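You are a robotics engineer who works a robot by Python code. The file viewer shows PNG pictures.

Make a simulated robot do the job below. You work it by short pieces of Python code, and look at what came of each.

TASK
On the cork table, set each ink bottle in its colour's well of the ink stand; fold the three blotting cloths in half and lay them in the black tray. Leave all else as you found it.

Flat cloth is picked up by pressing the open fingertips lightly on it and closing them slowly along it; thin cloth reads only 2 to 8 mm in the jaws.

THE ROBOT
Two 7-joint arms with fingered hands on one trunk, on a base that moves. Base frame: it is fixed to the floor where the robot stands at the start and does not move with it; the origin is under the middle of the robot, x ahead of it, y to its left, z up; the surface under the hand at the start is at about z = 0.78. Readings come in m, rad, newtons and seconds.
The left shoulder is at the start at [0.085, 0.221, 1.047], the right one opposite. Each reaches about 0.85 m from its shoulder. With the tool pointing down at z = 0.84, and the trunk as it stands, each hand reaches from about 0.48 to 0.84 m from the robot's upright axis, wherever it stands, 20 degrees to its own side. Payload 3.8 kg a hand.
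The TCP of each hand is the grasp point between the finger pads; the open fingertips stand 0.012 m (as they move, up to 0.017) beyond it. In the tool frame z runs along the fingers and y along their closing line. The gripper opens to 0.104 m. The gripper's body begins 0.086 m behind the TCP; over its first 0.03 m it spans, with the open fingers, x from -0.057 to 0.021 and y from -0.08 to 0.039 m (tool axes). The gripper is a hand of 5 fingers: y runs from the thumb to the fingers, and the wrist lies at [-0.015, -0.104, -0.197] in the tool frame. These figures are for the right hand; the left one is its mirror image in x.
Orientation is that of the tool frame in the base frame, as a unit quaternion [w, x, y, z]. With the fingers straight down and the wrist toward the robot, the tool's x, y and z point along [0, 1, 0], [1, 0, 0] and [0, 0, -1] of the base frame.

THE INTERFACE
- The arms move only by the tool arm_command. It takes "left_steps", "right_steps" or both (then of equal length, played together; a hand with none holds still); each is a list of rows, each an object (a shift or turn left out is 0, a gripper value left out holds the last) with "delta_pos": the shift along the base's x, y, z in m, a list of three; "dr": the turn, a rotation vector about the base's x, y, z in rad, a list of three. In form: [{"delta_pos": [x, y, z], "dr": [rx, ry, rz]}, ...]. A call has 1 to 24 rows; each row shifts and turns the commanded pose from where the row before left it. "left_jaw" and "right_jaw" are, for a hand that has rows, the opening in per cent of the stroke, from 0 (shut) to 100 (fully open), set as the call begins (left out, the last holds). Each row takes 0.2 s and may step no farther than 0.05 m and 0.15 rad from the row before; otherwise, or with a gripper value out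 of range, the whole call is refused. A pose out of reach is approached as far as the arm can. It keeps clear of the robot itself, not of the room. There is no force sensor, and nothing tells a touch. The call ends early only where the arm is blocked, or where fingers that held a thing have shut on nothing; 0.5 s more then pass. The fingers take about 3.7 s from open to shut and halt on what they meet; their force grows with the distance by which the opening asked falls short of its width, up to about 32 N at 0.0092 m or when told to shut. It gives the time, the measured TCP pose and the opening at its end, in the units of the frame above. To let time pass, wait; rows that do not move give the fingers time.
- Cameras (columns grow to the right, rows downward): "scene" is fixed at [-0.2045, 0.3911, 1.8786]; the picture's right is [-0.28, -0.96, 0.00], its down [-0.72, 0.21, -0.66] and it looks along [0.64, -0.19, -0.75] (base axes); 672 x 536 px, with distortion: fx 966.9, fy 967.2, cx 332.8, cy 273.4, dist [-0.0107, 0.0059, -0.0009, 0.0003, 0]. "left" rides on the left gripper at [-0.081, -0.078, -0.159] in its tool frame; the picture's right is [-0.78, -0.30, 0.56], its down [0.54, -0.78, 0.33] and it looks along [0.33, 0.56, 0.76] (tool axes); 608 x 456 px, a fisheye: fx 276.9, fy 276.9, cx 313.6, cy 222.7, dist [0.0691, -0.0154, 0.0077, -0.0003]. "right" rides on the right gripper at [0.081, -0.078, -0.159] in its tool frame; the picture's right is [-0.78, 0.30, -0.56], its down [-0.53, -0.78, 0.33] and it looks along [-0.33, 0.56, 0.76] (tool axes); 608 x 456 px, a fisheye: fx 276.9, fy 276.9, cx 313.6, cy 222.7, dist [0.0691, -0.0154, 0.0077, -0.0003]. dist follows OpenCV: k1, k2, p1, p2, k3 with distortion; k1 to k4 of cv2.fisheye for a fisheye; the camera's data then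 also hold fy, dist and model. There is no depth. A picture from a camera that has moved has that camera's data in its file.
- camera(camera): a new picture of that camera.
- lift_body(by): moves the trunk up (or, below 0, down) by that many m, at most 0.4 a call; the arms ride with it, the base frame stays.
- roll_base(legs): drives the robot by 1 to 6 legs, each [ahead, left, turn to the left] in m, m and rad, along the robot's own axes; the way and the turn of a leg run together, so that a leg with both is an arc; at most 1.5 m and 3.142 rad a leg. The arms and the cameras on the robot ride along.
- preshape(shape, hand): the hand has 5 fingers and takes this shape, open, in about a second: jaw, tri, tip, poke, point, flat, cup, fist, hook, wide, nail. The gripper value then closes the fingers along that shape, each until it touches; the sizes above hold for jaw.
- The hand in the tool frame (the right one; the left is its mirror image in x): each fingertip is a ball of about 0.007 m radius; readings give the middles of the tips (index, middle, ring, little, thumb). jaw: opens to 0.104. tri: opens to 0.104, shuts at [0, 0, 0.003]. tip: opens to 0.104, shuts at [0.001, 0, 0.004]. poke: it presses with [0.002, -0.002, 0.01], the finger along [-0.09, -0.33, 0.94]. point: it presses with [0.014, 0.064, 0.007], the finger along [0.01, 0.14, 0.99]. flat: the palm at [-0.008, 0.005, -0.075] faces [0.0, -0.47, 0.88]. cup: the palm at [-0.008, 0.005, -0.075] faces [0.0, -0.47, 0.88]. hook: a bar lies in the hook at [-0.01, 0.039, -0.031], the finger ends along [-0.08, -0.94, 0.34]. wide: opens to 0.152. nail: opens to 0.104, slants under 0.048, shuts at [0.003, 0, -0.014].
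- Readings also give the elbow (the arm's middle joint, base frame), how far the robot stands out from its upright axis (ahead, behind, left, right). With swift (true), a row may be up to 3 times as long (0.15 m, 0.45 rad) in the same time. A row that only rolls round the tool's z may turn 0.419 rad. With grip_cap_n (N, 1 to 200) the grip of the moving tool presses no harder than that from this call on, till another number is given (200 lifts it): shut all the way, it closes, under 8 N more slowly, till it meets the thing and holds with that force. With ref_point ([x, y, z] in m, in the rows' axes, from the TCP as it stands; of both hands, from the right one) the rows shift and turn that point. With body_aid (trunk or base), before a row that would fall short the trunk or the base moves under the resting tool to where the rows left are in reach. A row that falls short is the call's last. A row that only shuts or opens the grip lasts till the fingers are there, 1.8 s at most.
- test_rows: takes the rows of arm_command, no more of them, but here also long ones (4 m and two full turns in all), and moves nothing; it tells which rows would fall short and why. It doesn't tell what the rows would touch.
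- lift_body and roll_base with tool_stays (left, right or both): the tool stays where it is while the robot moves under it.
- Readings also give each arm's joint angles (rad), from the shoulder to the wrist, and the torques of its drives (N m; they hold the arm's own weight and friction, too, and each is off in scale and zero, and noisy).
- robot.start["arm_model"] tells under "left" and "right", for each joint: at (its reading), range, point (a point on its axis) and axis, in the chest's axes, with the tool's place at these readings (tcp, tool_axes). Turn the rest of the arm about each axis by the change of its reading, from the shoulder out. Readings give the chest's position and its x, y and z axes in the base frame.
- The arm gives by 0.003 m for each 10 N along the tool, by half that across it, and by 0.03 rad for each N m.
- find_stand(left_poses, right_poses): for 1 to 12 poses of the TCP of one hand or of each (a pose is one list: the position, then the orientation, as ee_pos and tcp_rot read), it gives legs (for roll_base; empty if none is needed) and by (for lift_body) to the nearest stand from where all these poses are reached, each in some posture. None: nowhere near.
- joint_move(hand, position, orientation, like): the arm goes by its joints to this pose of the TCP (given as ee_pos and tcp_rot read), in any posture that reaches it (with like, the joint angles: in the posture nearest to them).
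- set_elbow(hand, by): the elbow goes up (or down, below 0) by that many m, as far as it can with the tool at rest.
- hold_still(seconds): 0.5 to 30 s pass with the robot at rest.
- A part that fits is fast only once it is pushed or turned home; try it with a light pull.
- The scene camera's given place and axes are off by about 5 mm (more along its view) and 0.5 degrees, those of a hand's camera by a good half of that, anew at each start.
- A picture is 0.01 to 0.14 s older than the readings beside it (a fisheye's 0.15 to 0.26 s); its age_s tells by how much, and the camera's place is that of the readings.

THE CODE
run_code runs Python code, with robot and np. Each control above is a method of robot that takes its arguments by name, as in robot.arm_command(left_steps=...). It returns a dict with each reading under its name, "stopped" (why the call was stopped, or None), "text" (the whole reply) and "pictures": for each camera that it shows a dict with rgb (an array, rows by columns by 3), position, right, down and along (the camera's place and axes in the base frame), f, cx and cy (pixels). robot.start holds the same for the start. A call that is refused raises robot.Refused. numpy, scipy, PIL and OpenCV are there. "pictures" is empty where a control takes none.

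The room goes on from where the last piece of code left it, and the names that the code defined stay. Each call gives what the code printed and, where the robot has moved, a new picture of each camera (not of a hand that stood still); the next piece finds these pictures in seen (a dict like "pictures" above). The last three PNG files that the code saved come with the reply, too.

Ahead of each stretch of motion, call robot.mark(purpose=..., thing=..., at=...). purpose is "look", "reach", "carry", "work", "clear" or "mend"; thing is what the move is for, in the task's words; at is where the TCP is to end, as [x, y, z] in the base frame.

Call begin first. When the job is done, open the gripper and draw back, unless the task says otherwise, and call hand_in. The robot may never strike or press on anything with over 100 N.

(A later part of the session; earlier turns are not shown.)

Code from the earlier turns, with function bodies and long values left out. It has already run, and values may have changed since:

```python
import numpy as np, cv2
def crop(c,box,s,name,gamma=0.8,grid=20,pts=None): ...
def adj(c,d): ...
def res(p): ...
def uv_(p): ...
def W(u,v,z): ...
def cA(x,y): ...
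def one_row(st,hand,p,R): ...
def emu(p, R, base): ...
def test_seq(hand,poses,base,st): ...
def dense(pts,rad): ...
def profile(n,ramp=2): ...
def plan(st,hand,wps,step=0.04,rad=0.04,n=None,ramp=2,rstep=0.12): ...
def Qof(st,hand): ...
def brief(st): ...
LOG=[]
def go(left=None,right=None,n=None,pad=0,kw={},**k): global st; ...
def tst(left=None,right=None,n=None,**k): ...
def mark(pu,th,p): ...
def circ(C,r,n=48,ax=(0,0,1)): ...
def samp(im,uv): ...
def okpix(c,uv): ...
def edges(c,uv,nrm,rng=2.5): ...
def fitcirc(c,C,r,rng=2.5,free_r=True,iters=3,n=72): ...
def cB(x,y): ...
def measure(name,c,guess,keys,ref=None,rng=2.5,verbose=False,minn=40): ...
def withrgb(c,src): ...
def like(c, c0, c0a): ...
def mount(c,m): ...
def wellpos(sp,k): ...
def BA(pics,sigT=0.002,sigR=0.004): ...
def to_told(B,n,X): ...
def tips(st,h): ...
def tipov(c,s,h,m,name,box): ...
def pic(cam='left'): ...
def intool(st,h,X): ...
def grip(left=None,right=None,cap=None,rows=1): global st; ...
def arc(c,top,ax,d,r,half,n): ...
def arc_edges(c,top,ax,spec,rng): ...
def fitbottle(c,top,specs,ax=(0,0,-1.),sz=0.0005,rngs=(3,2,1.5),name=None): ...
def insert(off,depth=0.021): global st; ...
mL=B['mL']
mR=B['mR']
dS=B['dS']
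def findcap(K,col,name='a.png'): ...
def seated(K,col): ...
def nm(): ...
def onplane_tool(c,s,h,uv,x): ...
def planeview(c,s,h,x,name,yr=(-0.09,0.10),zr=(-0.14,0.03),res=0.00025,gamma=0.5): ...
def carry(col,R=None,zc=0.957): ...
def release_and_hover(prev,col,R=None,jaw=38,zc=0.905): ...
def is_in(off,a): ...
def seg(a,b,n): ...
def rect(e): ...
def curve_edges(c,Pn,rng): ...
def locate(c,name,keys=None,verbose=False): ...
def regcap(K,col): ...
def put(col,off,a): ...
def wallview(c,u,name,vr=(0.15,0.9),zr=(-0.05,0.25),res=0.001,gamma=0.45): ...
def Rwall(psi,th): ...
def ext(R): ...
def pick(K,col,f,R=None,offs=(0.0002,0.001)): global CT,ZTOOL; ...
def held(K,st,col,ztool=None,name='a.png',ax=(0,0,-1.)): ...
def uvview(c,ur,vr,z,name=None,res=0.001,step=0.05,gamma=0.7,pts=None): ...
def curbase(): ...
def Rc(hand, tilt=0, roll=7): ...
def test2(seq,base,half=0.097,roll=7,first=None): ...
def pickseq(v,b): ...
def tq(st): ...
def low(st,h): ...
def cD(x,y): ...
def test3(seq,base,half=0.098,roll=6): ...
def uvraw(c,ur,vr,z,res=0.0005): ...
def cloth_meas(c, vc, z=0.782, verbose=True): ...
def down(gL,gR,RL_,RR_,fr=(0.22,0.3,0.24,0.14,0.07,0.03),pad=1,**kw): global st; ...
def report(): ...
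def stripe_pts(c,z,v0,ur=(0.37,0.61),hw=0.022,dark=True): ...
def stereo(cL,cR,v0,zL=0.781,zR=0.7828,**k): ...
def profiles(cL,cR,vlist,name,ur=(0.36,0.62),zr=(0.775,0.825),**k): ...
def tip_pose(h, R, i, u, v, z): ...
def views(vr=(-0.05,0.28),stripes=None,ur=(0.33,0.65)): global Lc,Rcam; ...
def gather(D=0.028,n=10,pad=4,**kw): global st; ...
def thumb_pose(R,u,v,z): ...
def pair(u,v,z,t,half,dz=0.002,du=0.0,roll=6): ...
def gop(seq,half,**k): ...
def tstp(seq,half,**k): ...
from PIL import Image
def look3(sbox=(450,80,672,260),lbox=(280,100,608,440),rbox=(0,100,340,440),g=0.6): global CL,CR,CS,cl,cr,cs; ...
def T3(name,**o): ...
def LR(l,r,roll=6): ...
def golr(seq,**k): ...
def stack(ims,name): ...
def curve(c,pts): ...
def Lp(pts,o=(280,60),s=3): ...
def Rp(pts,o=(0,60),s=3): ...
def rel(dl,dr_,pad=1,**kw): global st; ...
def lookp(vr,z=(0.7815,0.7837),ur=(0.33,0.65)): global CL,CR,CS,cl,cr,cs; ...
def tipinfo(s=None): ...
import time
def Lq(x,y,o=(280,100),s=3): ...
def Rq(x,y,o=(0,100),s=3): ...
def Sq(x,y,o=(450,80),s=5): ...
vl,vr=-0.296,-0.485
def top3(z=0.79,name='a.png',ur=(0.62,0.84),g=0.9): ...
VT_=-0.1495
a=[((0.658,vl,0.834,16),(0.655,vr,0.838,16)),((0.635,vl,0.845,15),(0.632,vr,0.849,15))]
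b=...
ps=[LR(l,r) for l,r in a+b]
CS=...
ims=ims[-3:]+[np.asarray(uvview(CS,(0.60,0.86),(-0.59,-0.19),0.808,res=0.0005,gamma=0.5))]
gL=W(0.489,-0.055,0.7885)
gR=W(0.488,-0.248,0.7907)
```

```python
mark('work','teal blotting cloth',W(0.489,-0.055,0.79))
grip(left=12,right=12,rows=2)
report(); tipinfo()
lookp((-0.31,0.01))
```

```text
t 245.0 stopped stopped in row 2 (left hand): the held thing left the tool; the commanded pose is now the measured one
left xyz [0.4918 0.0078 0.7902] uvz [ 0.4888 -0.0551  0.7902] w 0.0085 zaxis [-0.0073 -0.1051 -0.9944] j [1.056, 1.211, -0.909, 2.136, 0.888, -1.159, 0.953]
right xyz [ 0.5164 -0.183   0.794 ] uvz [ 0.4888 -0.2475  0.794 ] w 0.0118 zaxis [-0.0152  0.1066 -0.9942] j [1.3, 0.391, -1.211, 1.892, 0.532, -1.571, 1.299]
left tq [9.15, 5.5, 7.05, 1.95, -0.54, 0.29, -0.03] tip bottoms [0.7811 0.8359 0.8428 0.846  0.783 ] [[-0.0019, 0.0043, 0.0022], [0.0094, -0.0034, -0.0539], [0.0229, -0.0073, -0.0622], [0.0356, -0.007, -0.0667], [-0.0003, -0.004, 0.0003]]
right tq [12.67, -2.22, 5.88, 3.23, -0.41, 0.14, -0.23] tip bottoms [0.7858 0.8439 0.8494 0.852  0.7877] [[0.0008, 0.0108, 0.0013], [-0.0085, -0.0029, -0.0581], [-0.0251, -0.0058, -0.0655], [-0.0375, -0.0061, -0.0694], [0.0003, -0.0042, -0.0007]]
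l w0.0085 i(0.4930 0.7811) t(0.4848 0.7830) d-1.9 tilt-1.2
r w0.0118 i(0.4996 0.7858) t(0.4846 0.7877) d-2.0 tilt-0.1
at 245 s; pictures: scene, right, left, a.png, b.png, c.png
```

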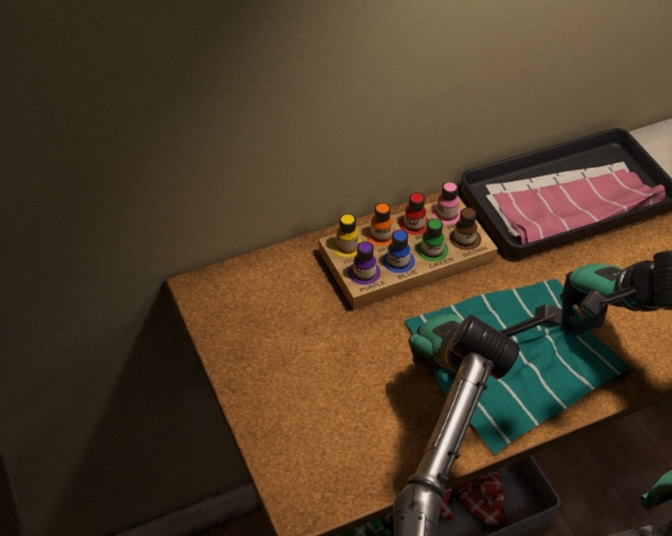

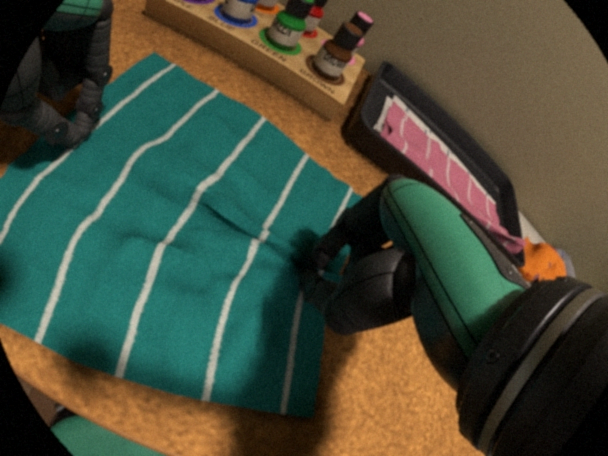

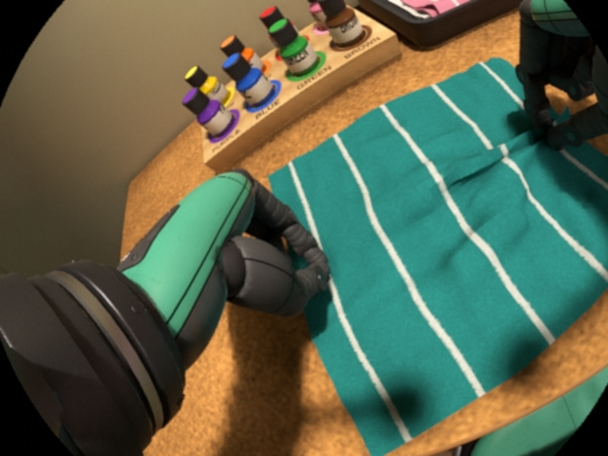

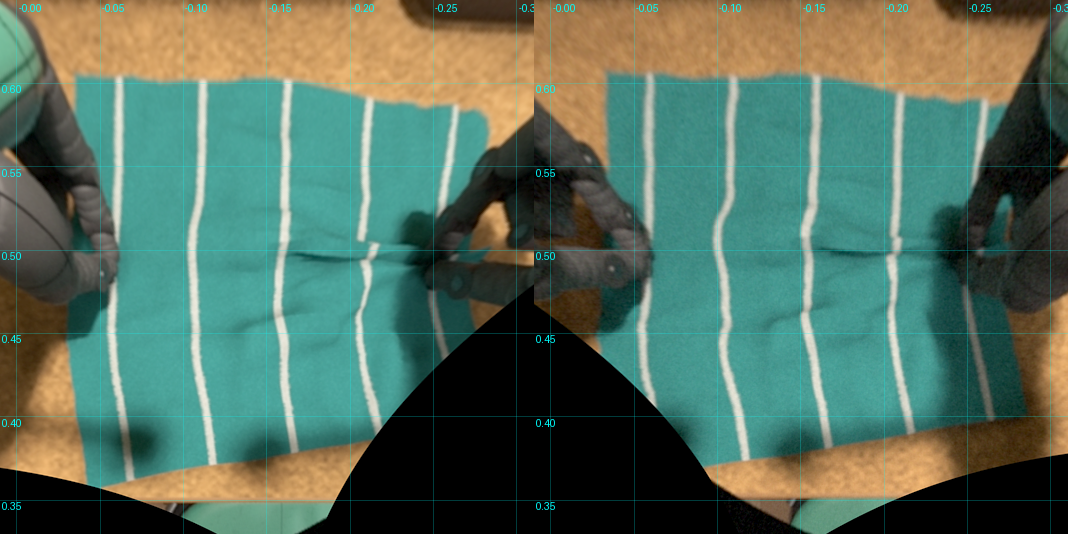

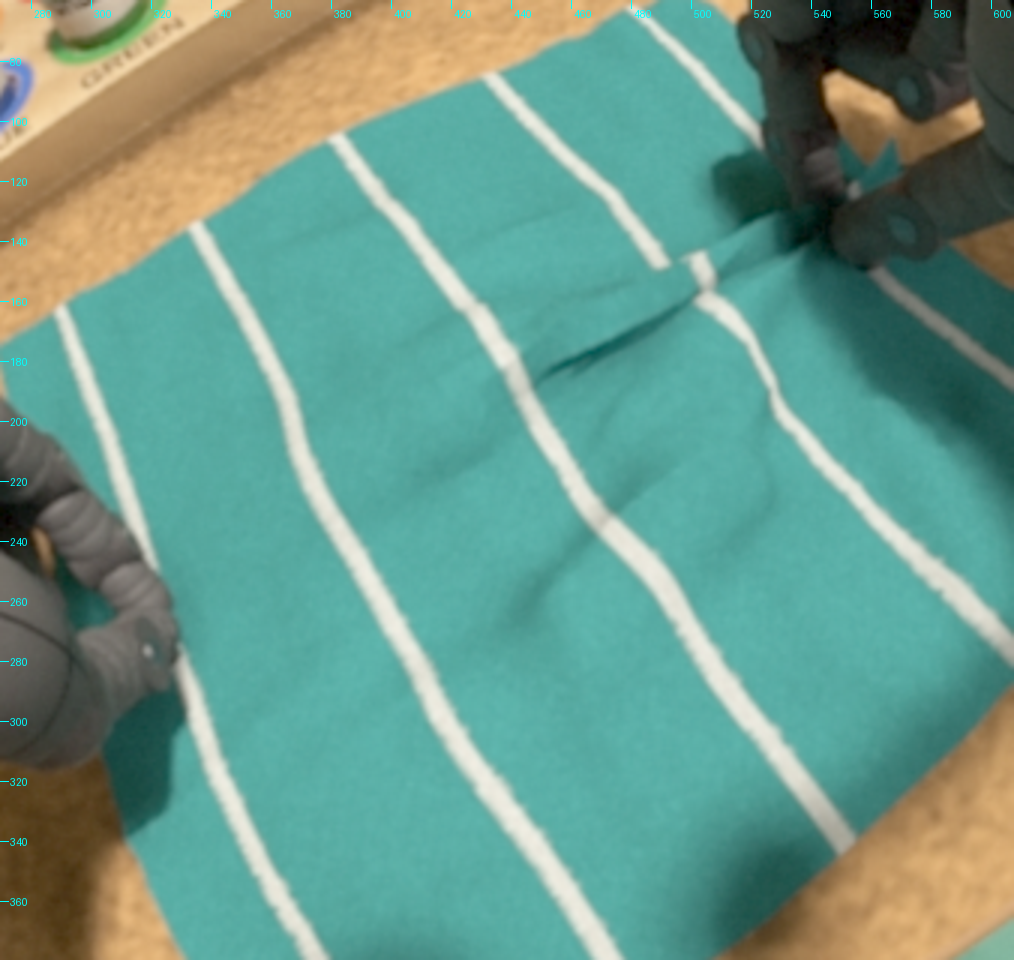

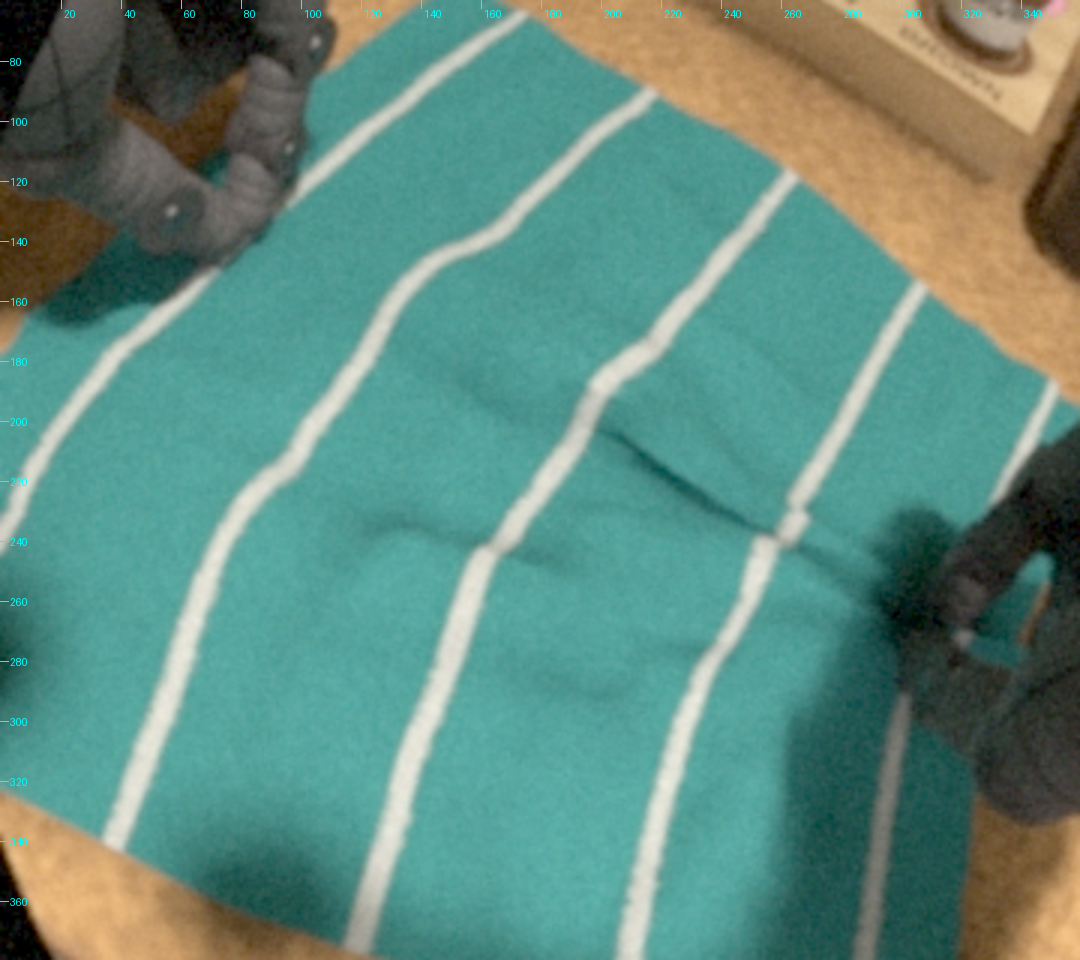

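```python
mark('mend','teal blotting cloth',W(0.485,-0.058,0.79))
rel([(0,0,0.007),(0,0,0.008),(-0.002,-0.002,0.004),(-0.002,-0.002,0.001),(0,0,0)],[(0,0,0)]*5,pad=3,left_jaw=48,right_jaw=0,grip_cap_n=14)
report(); tipinfo()
lookp((-0.31,0.01))
```

```text
t 246.8 stopped None
left xyz [0.4882 0.0038 0.8099] uvz [ 0.4847 -0.0586  0.8099] w 0.05 zaxis [-0.0073 -0.1051 -0.9944] j [1.084, 1.213, -0.883, 2.164, 0.923, -1.21, 0.955]
right xyz [ 0.5168 -0.183   0.7953] uvz [ 0.4892 -0.2475  0.7953] w 0.0067 zaxis [-0.0139  0.1081 -0.994 ] j [1.302, 0.391, -1.21, 1.894, 0.532, -1.571, 1.299]
left tq [9.33, 4.51, 7.31, 1.92, -0.48, 0.41, -0.01] tip bottoms [0.7979 0.8483 0.855  0.8602 0.8009] [[-0.0001, 0.0317, 0.0044], [0.0093, -0.0041, -0.0465], [0.0248, -0.0069, -0.0548], [0.0362, -0.0092, -0.0612], [-0.0002, -0.0327, 0.0027]]
right tq [12.05, -2.3, 3.88, 2.58, -0.08, 0.13, -0.27] tip bottoms [0.7844 0.8458 0.8516 0.8554 0.7874] [[0.0007, 0.0096, 0.004], [-0.0084, -0.002, -0.0588], [-0.0243, -0.0044, -0.0663], [-0.0361, -0.0043, -0.0715], [0.0012, -0.006, 0.001]]
l w0.0500 i(0.5163 0.7979) t(0.4519 0.8009) d-3.0 tilt-1.2
r w0.0067 i(0.4988 0.7844) t(0.4832 0.7874) d-3.0 tilt0.0
at 247 s; pictures: scene, right, left, a.png, b.png, c.png
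```

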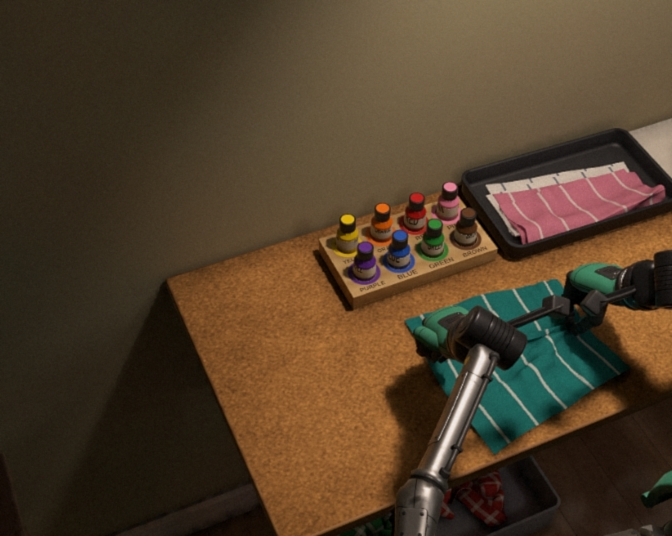

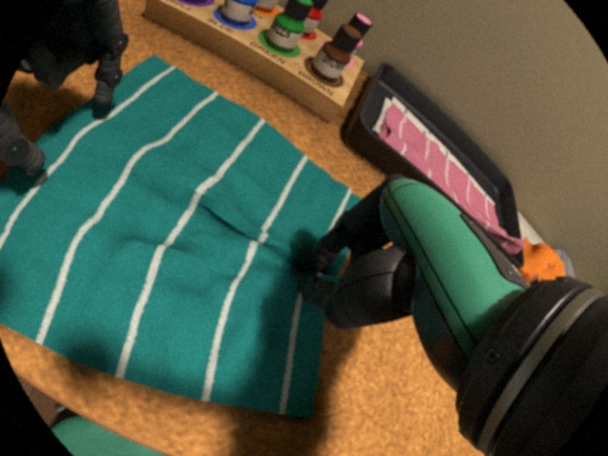

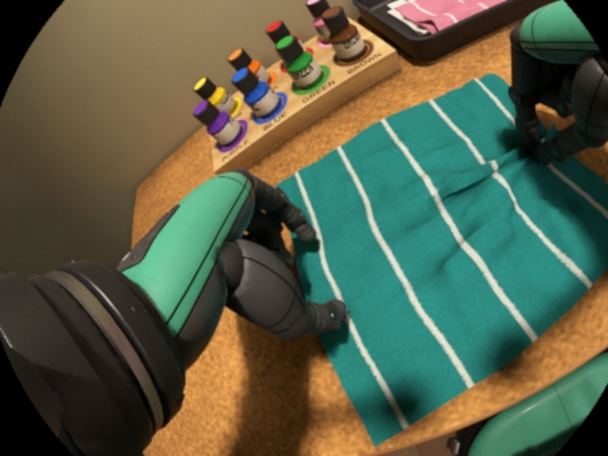

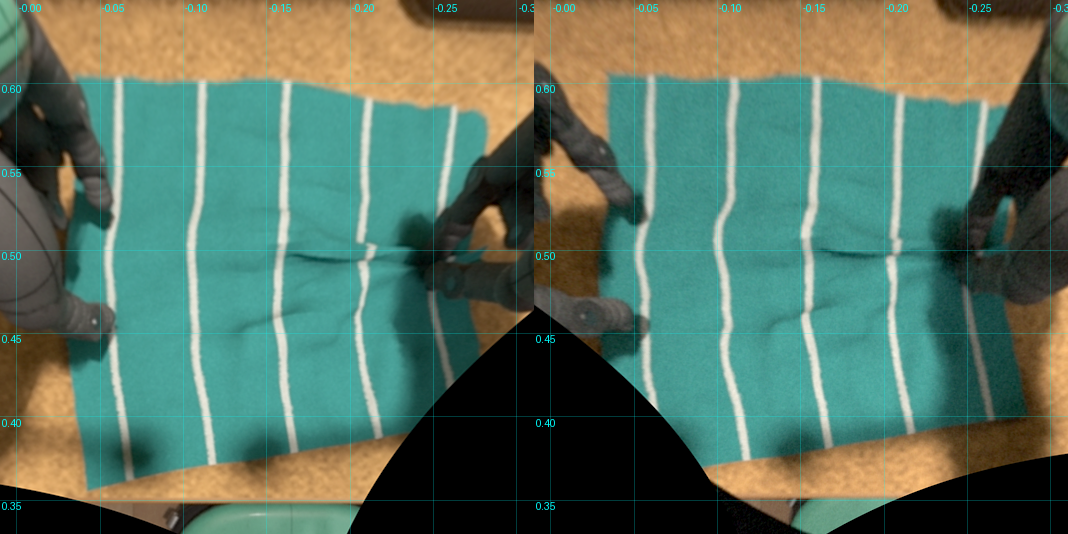

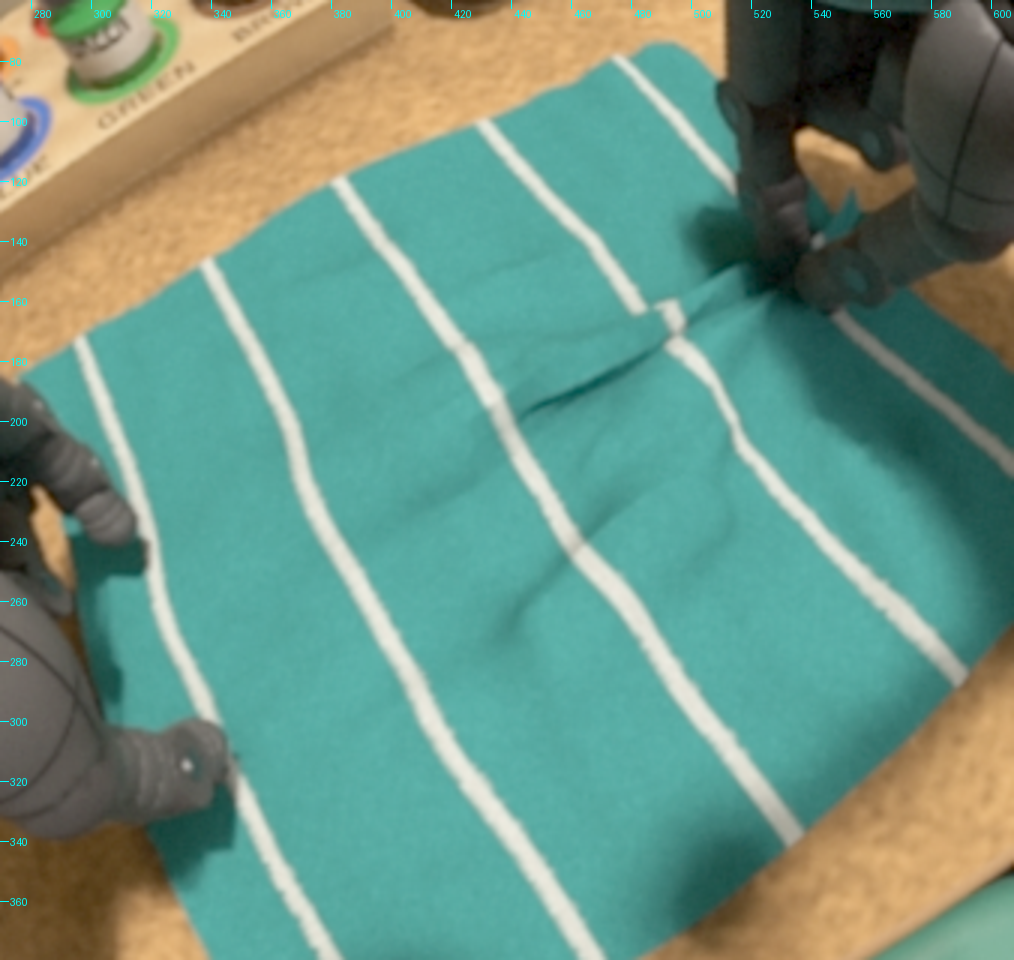

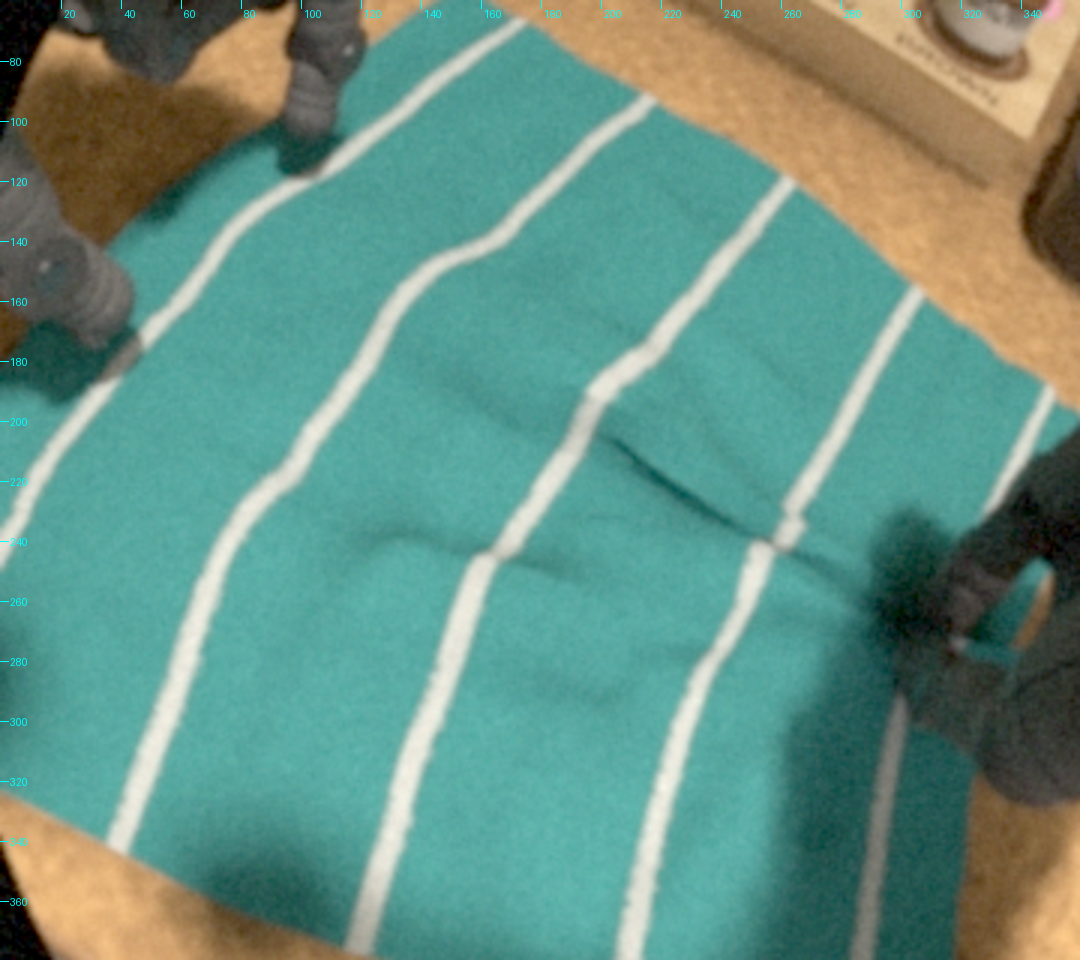

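```python
go(left=[(W(0.483,-0.058,0.797),Rc('left',0.1,6)),(W(0.4825,-0.058,0.7875),Rc('left',0.1,6))],step=0.006,pad=1,kw=dict(left_jaw=54,grip_cap_n=200))
report(); tipinfo()
mark('work','teal blotting cloth',W(0.4825,-0.058,0.79))
grip(left=38,rows=1)
tipinfo()
time.sleep(0.3)
lookp((-0.31,0.01))
```

```text
t 248.4 stopped None
left xyz [0.4867 0.0039 0.7919] uvz [ 0.4832 -0.0583  0.7919] w 0.0548 zaxis [ 0.0124 -0.104  -0.9945] j [1.037, 1.225, -0.901, 2.171, 0.859, -1.15, 0.981]
right xyz [ 0.5165 -0.1833  0.7954] uvz [ 0.4889 -0.2478  0.7954] w 0.0067 zaxis [-0.0139  0.1081 -0.994 ] j [1.3, 0.391, -1.21, 1.892, 0.532, -1.569, 1.299]
left tq [6.63, 4.62, 4.49, 1.56, -0.15, 0.0, -0.09] tip bottoms [0.7813 0.8302 0.8368 0.842  0.7819] [[-0.0007, 0.0351, 0.0037], [0.0093, -0.0041, -0.0465], [0.0248, -0.0069, -0.0548], [0.0362, -0.0092, -0.0612], [0.0001, -0.0364, 0.003]]
right tq [11.24, -2.29, 4.37, 1.9, 0.08, 0.02, -0.18] tip bottoms [0.7845 0.8459 0.8517 0.8555 0.7875] [[0.0007, 0.0096, 0.004], [-0.0084, -0.002, -0.0588], [-0.0243, -0.0044, -0.0663], [-0.0361, -0.0043, -0.0715], [0.0012, -0.006, 0.001]]
l w0.0548 i(0.5183 0.7813) t(0.4468 0.7819) d-0.7 tilt-0.1
r w0.0067 i(0.4985 0.7845) t(0.4829 0.7875) d-3.0 tilt0.0
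l w0.0170 i(0.4862 0.7823) t(0.4771 0.7823) d0.1 tilt0.1
r w0.0067 i(0.4986 0.7845) t(0.4830 0.7875) d-3.0 tilt0.0
at 250 s; pictures: scene, left, a.png, b.png, c.png
```

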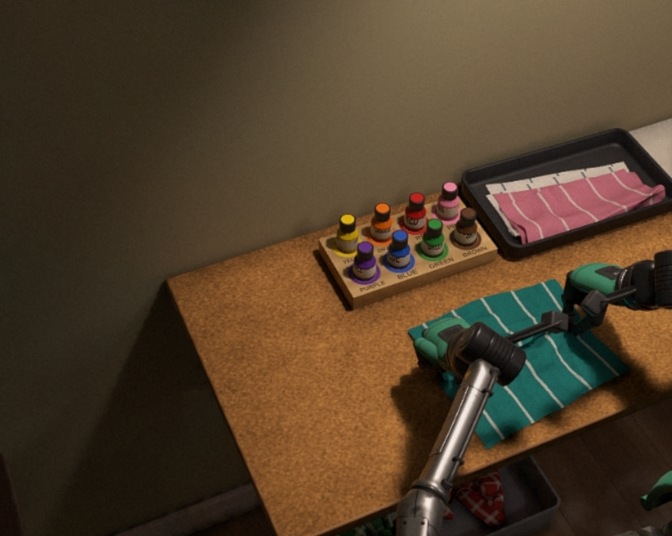

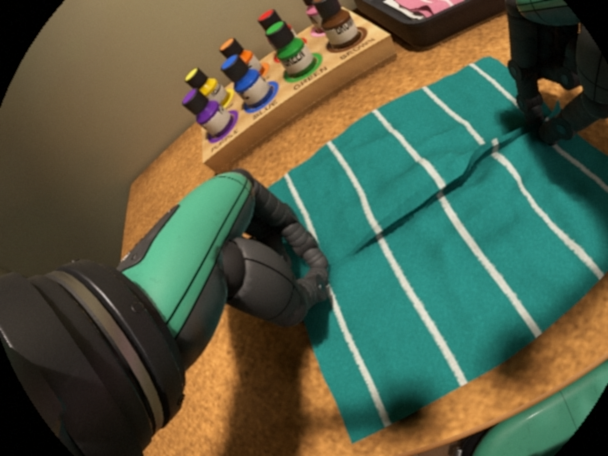

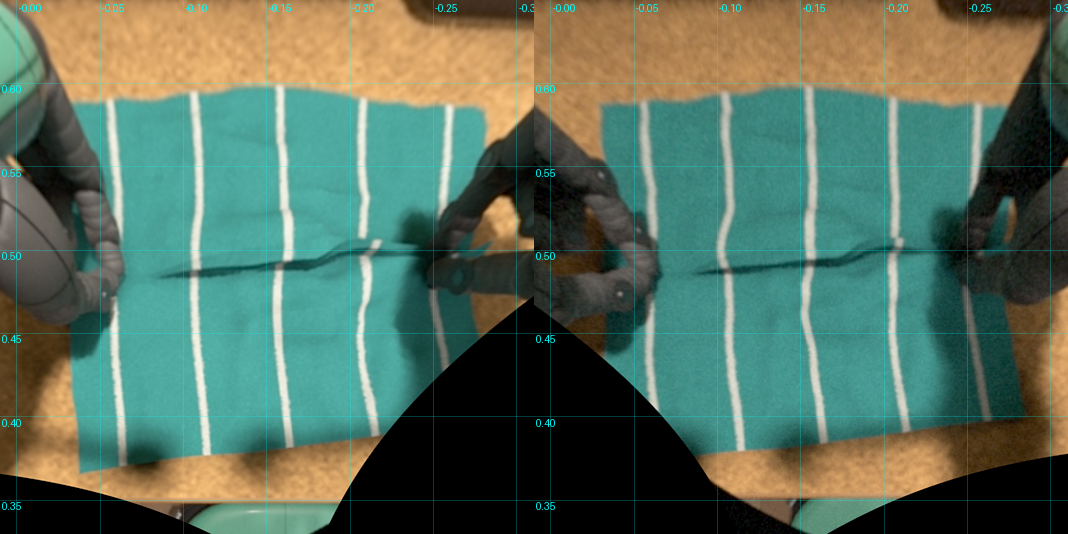

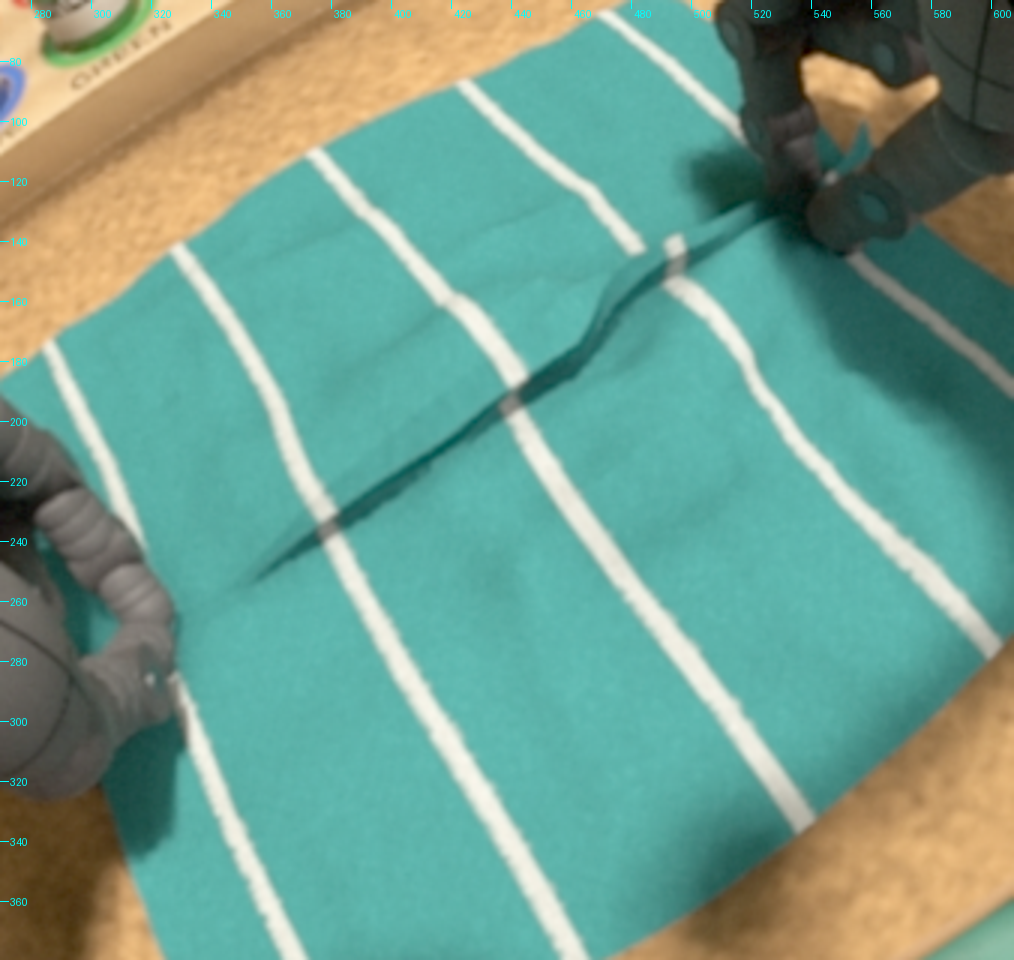

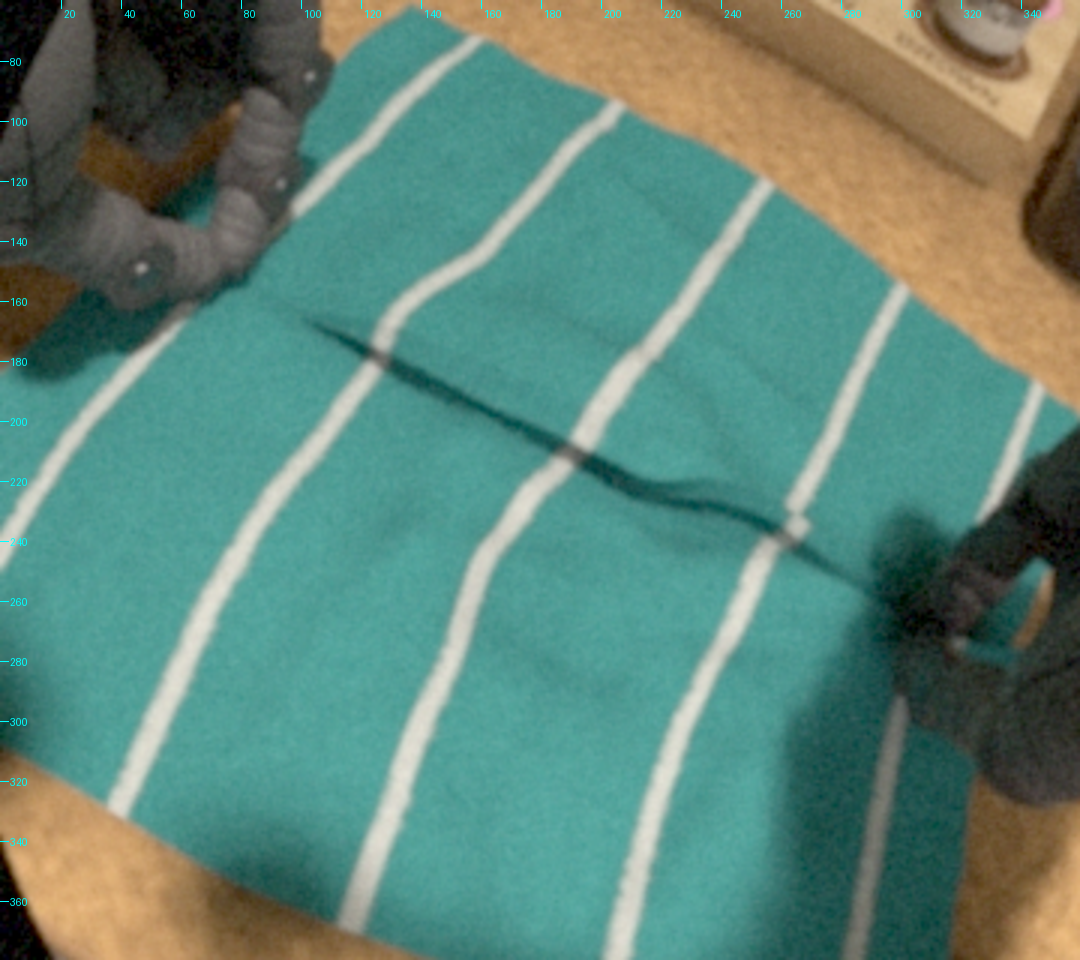

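```python
mark('mend','teal blotting cloth',W(0.481,-0.058,0.79))
rel([(0,0,0.009),(0,0,0.010),(-0.001,0,0.005),(0,0,0.001)],None,pad=3,left_jaw=42)
report(); tipinfo()
lookp((-0.31,0.01))
```

```text
t 251.7 stopped None
left xyz [0.4855 0.0036 0.8133] uvz [ 0.482  -0.0585  0.8133] w 0.0429 zaxis [ 0.0137 -0.1025 -0.9946] j [1.068, 1.234, -0.869, 2.192, 0.908, -1.197, 0.969]
right xyz [ 0.5167 -0.183   0.7953] uvz [ 0.4891 -0.2475  0.7953] w 0.0067 zaxis [-0.0139  0.1081 -0.994 ] j [1.302, 0.391, -1.21, 1.894, 0.532, -1.571, 1.299]
left tq [8.94, 5.25, 7.28, 1.87, -0.48, 0.45, -0.03] tip bottoms [0.8024 0.852  0.8584 0.8647 0.8039] [[-0.0002, 0.0293, 0.004], [0.009, -0.0038, -0.0469], [0.0245, -0.0067, -0.0549], [0.0348, -0.0082, -0.0623], [0.0001, -0.03, 0.0024]]
right tq [12.08, -1.82, 4.12, 1.75, -0.07, 0.15, -0.17] tip bottoms [0.7844 0.8458 0.8516 0.8554 0.7874] [[0.0007, 0.0096, 0.004], [-0.0084, -0.002, -0.0588], [-0.0243, -0.0044, -0.0663], [-0.0361, -0.0043, -0.0715], [0.0012, -0.006, 0.001]]
l w0.0429 i(0.5113 0.8024) t(0.4520 0.8039) d-1.5 tilt0.0
r w0.0067 i(0.4987 0.7844) t(0.4831 0.7874) d-3.0 tilt0.0
at 252 s; pictures: scene, left, a.png, b.png, c.png
```

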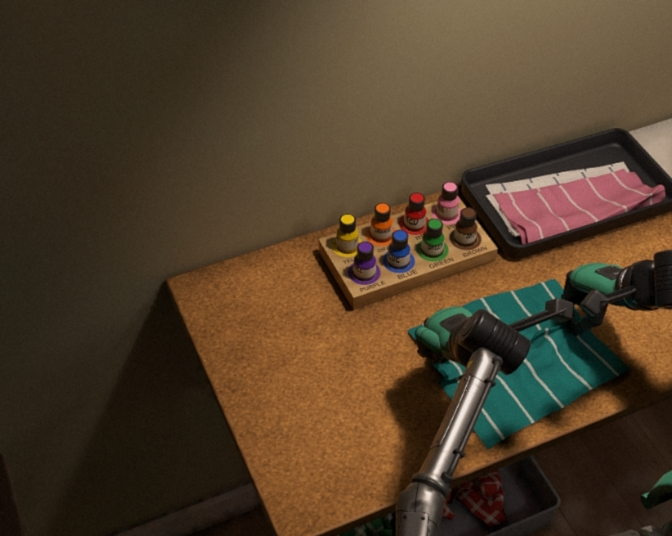

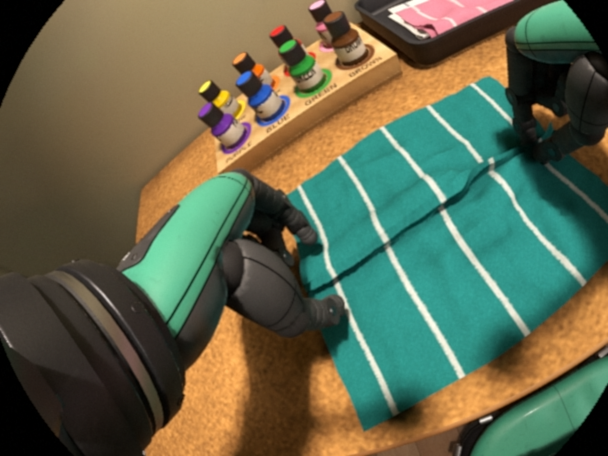

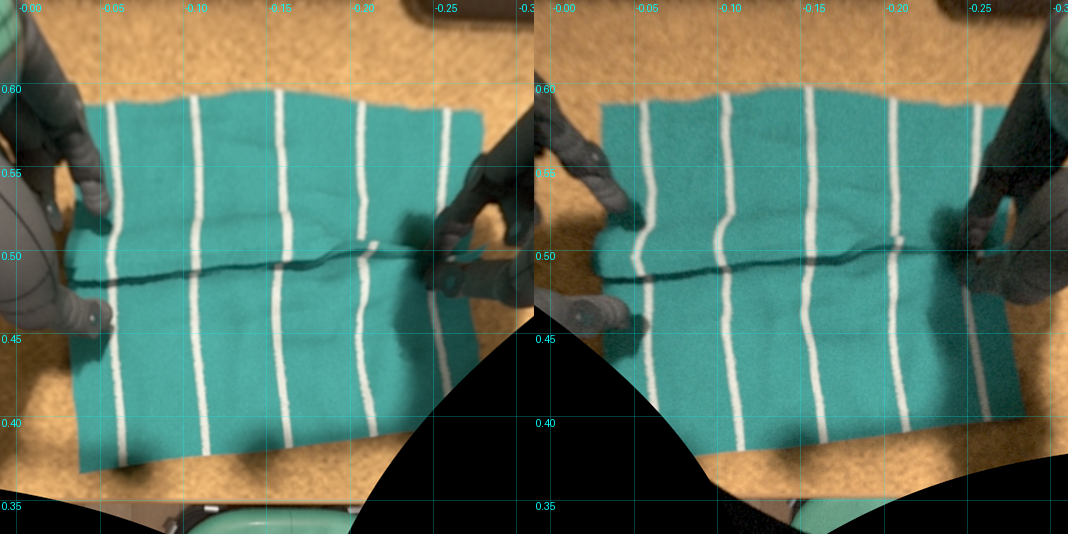

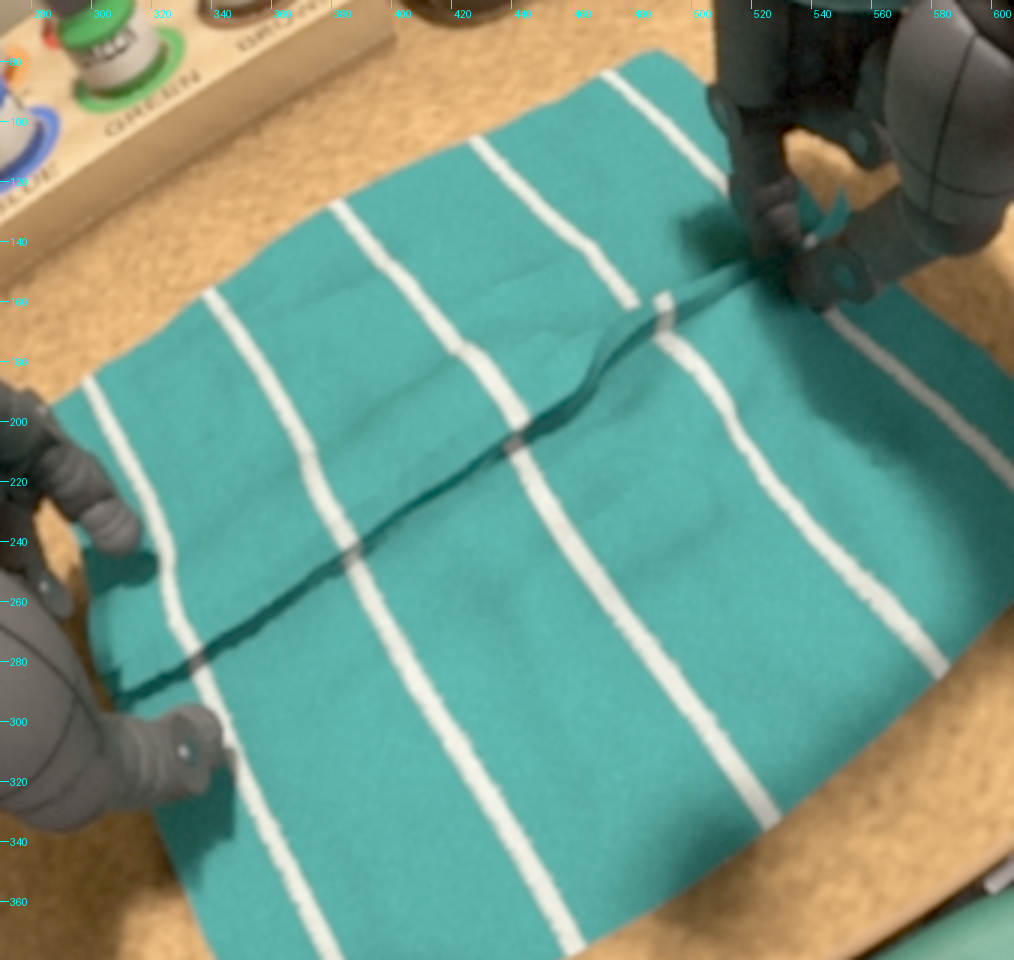

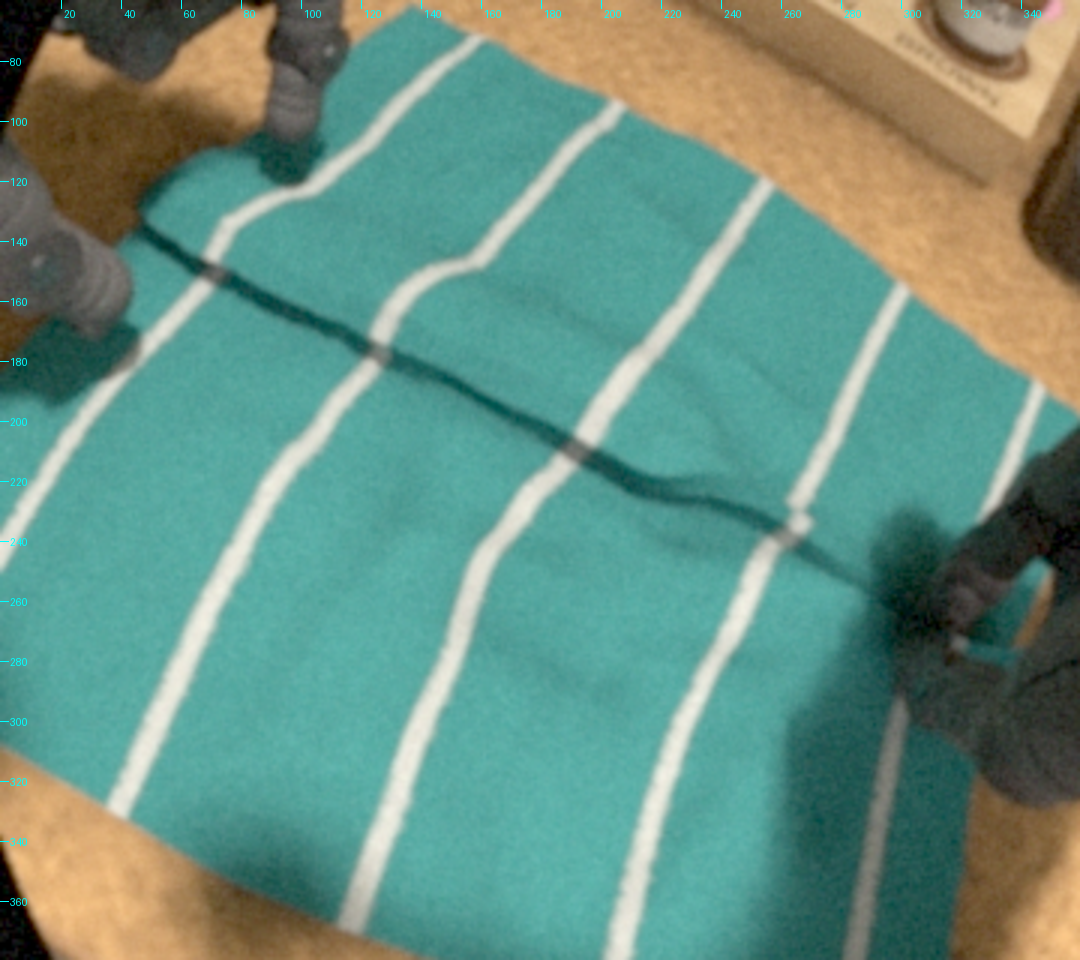

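```python
go(left=[(W(0.483,-0.058,0.798),Rc('left',-0.2,6)),(W(0.482,-0.058,0.788),Rc('left',-0.2,6))],step=0.006,pad=1,kw=dict(left_jaw=52,grip_cap_n=200))
report(); tipinfo()
mark('work','teal blotting cloth',W(0.482,-0.058,0.79))
rel([(0,0,-0.0005),(0,0,-0.001),(0,0,-0.001),(0,0,-0.0005),(0,0,0)],None,pad=1,left_jaw=12)
report(); tipinfo()
time.sleep(0.3)
lookp((-0.31,0.01))
```

```text
t 253.5 stopped None
left xyz [0.486  0.0045 0.7921] uvz [ 0.4826 -0.0576  0.7921] w 0.0533 zaxis [ 0.0152 -0.1038 -0.9945] j [1.025, 1.229, -0.89, 2.175, 0.859, -1.15, 0.979]
right xyz [ 0.5165 -0.1833  0.7953] uvz [ 0.4889 -0.2478  0.7953] w 0.0067 zaxis [-0.0139  0.1081 -0.994 ] j [1.3, 0.391, -1.21, 1.892, 0.532, -1.571, 1.299]
left tq [6.55, 4.26, 4.09, 1.16, -0.23, 0.0, -0.09] tip bottoms [0.7817 0.8308 0.8371 0.8434 0.7827] [[-0.0001, 0.0347, 0.0035], [0.009, -0.0038, -0.0469], [0.0245, -0.0067, -0.0549], [0.0348, -0.0082, -0.0623], [-0.0005, -0.035, 0.0024]]
right tq [12.03, -2.15, 3.99, 2.59, 0.08, -0.02, -0.27] tip bottoms [0.7844 0.8458 0.8516 0.8554 0.7874] [[0.0007, 0.0096, 0.004], [-0.0084, -0.002, -0.0588], [-0.0243, -0.0044, -0.0663], [-0.0361, -0.0043, -0.0715], [0.0012, -0.006, 0.001]]
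l w0.0533 i(0.5173 0.7817) t(0.4476 0.7827) d-1.0 tilt0.1
r w0.0067 i(0.4985 0.7844) t(0.4829 0.7874) d-3.0 tilt0.0
t 255.8 stopped None
left xyz [0.4872 0.0027 0.7909] uvz [ 0.4836 -0.0596  0.7909] w 0.0118 zaxis [ 0.0222 -0.1048 -0.9943] j [1.019, 1.227, -0.89, 2.175, 0.846, -1.141, 0.984]
right xyz [ 0.5165 -0.1834  0.7955] uvz [ 0.4888 -0.2479  0.7955] w 0.0067 zaxis [-0.0139  0.1081 -0.994 ] j [1.3, 0.391, -1.21, 1.892, 0.532, -1.571, 1.299]
left tq [3.65, 7.12, 2.45, 0.32, -0.08, -0.88, -0.19] tip bottoms [0.7825 0.8414 0.8471 0.8507 0.7821] [[-0.0011, 0.0072, 0.0016], [0.008, -0.0018, -0.0587], [0.0248, -0.0049, -0.0663], [0.0366, -0.0051, -0.0712], [-0.001, -0.0094, 0.0018]]
right tq [11.69, -1.97, 4.55, 2.55, -0.06, -0.03, -0.18] tip bottoms [0.7846 0.846  0.8518 0.8556 0.7876] [[0.0007, 0.0096, 0.004], [-0.0084, -0.002, -0.0588], [-0.0243, -0.0044, -0.0663], [-0.0361, -0.0043, -0.0715], [0.0012, -0.006, 0.001]]
l w0.0118 i(0.4908 0.7825) t(0.4742 0.7821) d0.4 tilt0.5
r w0.0067 i(0.4984 0.7846) t(0.4828 0.7876) d-3.0 tilt0.0
at 256 s; pictures: scene, left, a.png, b.png, c.png
```

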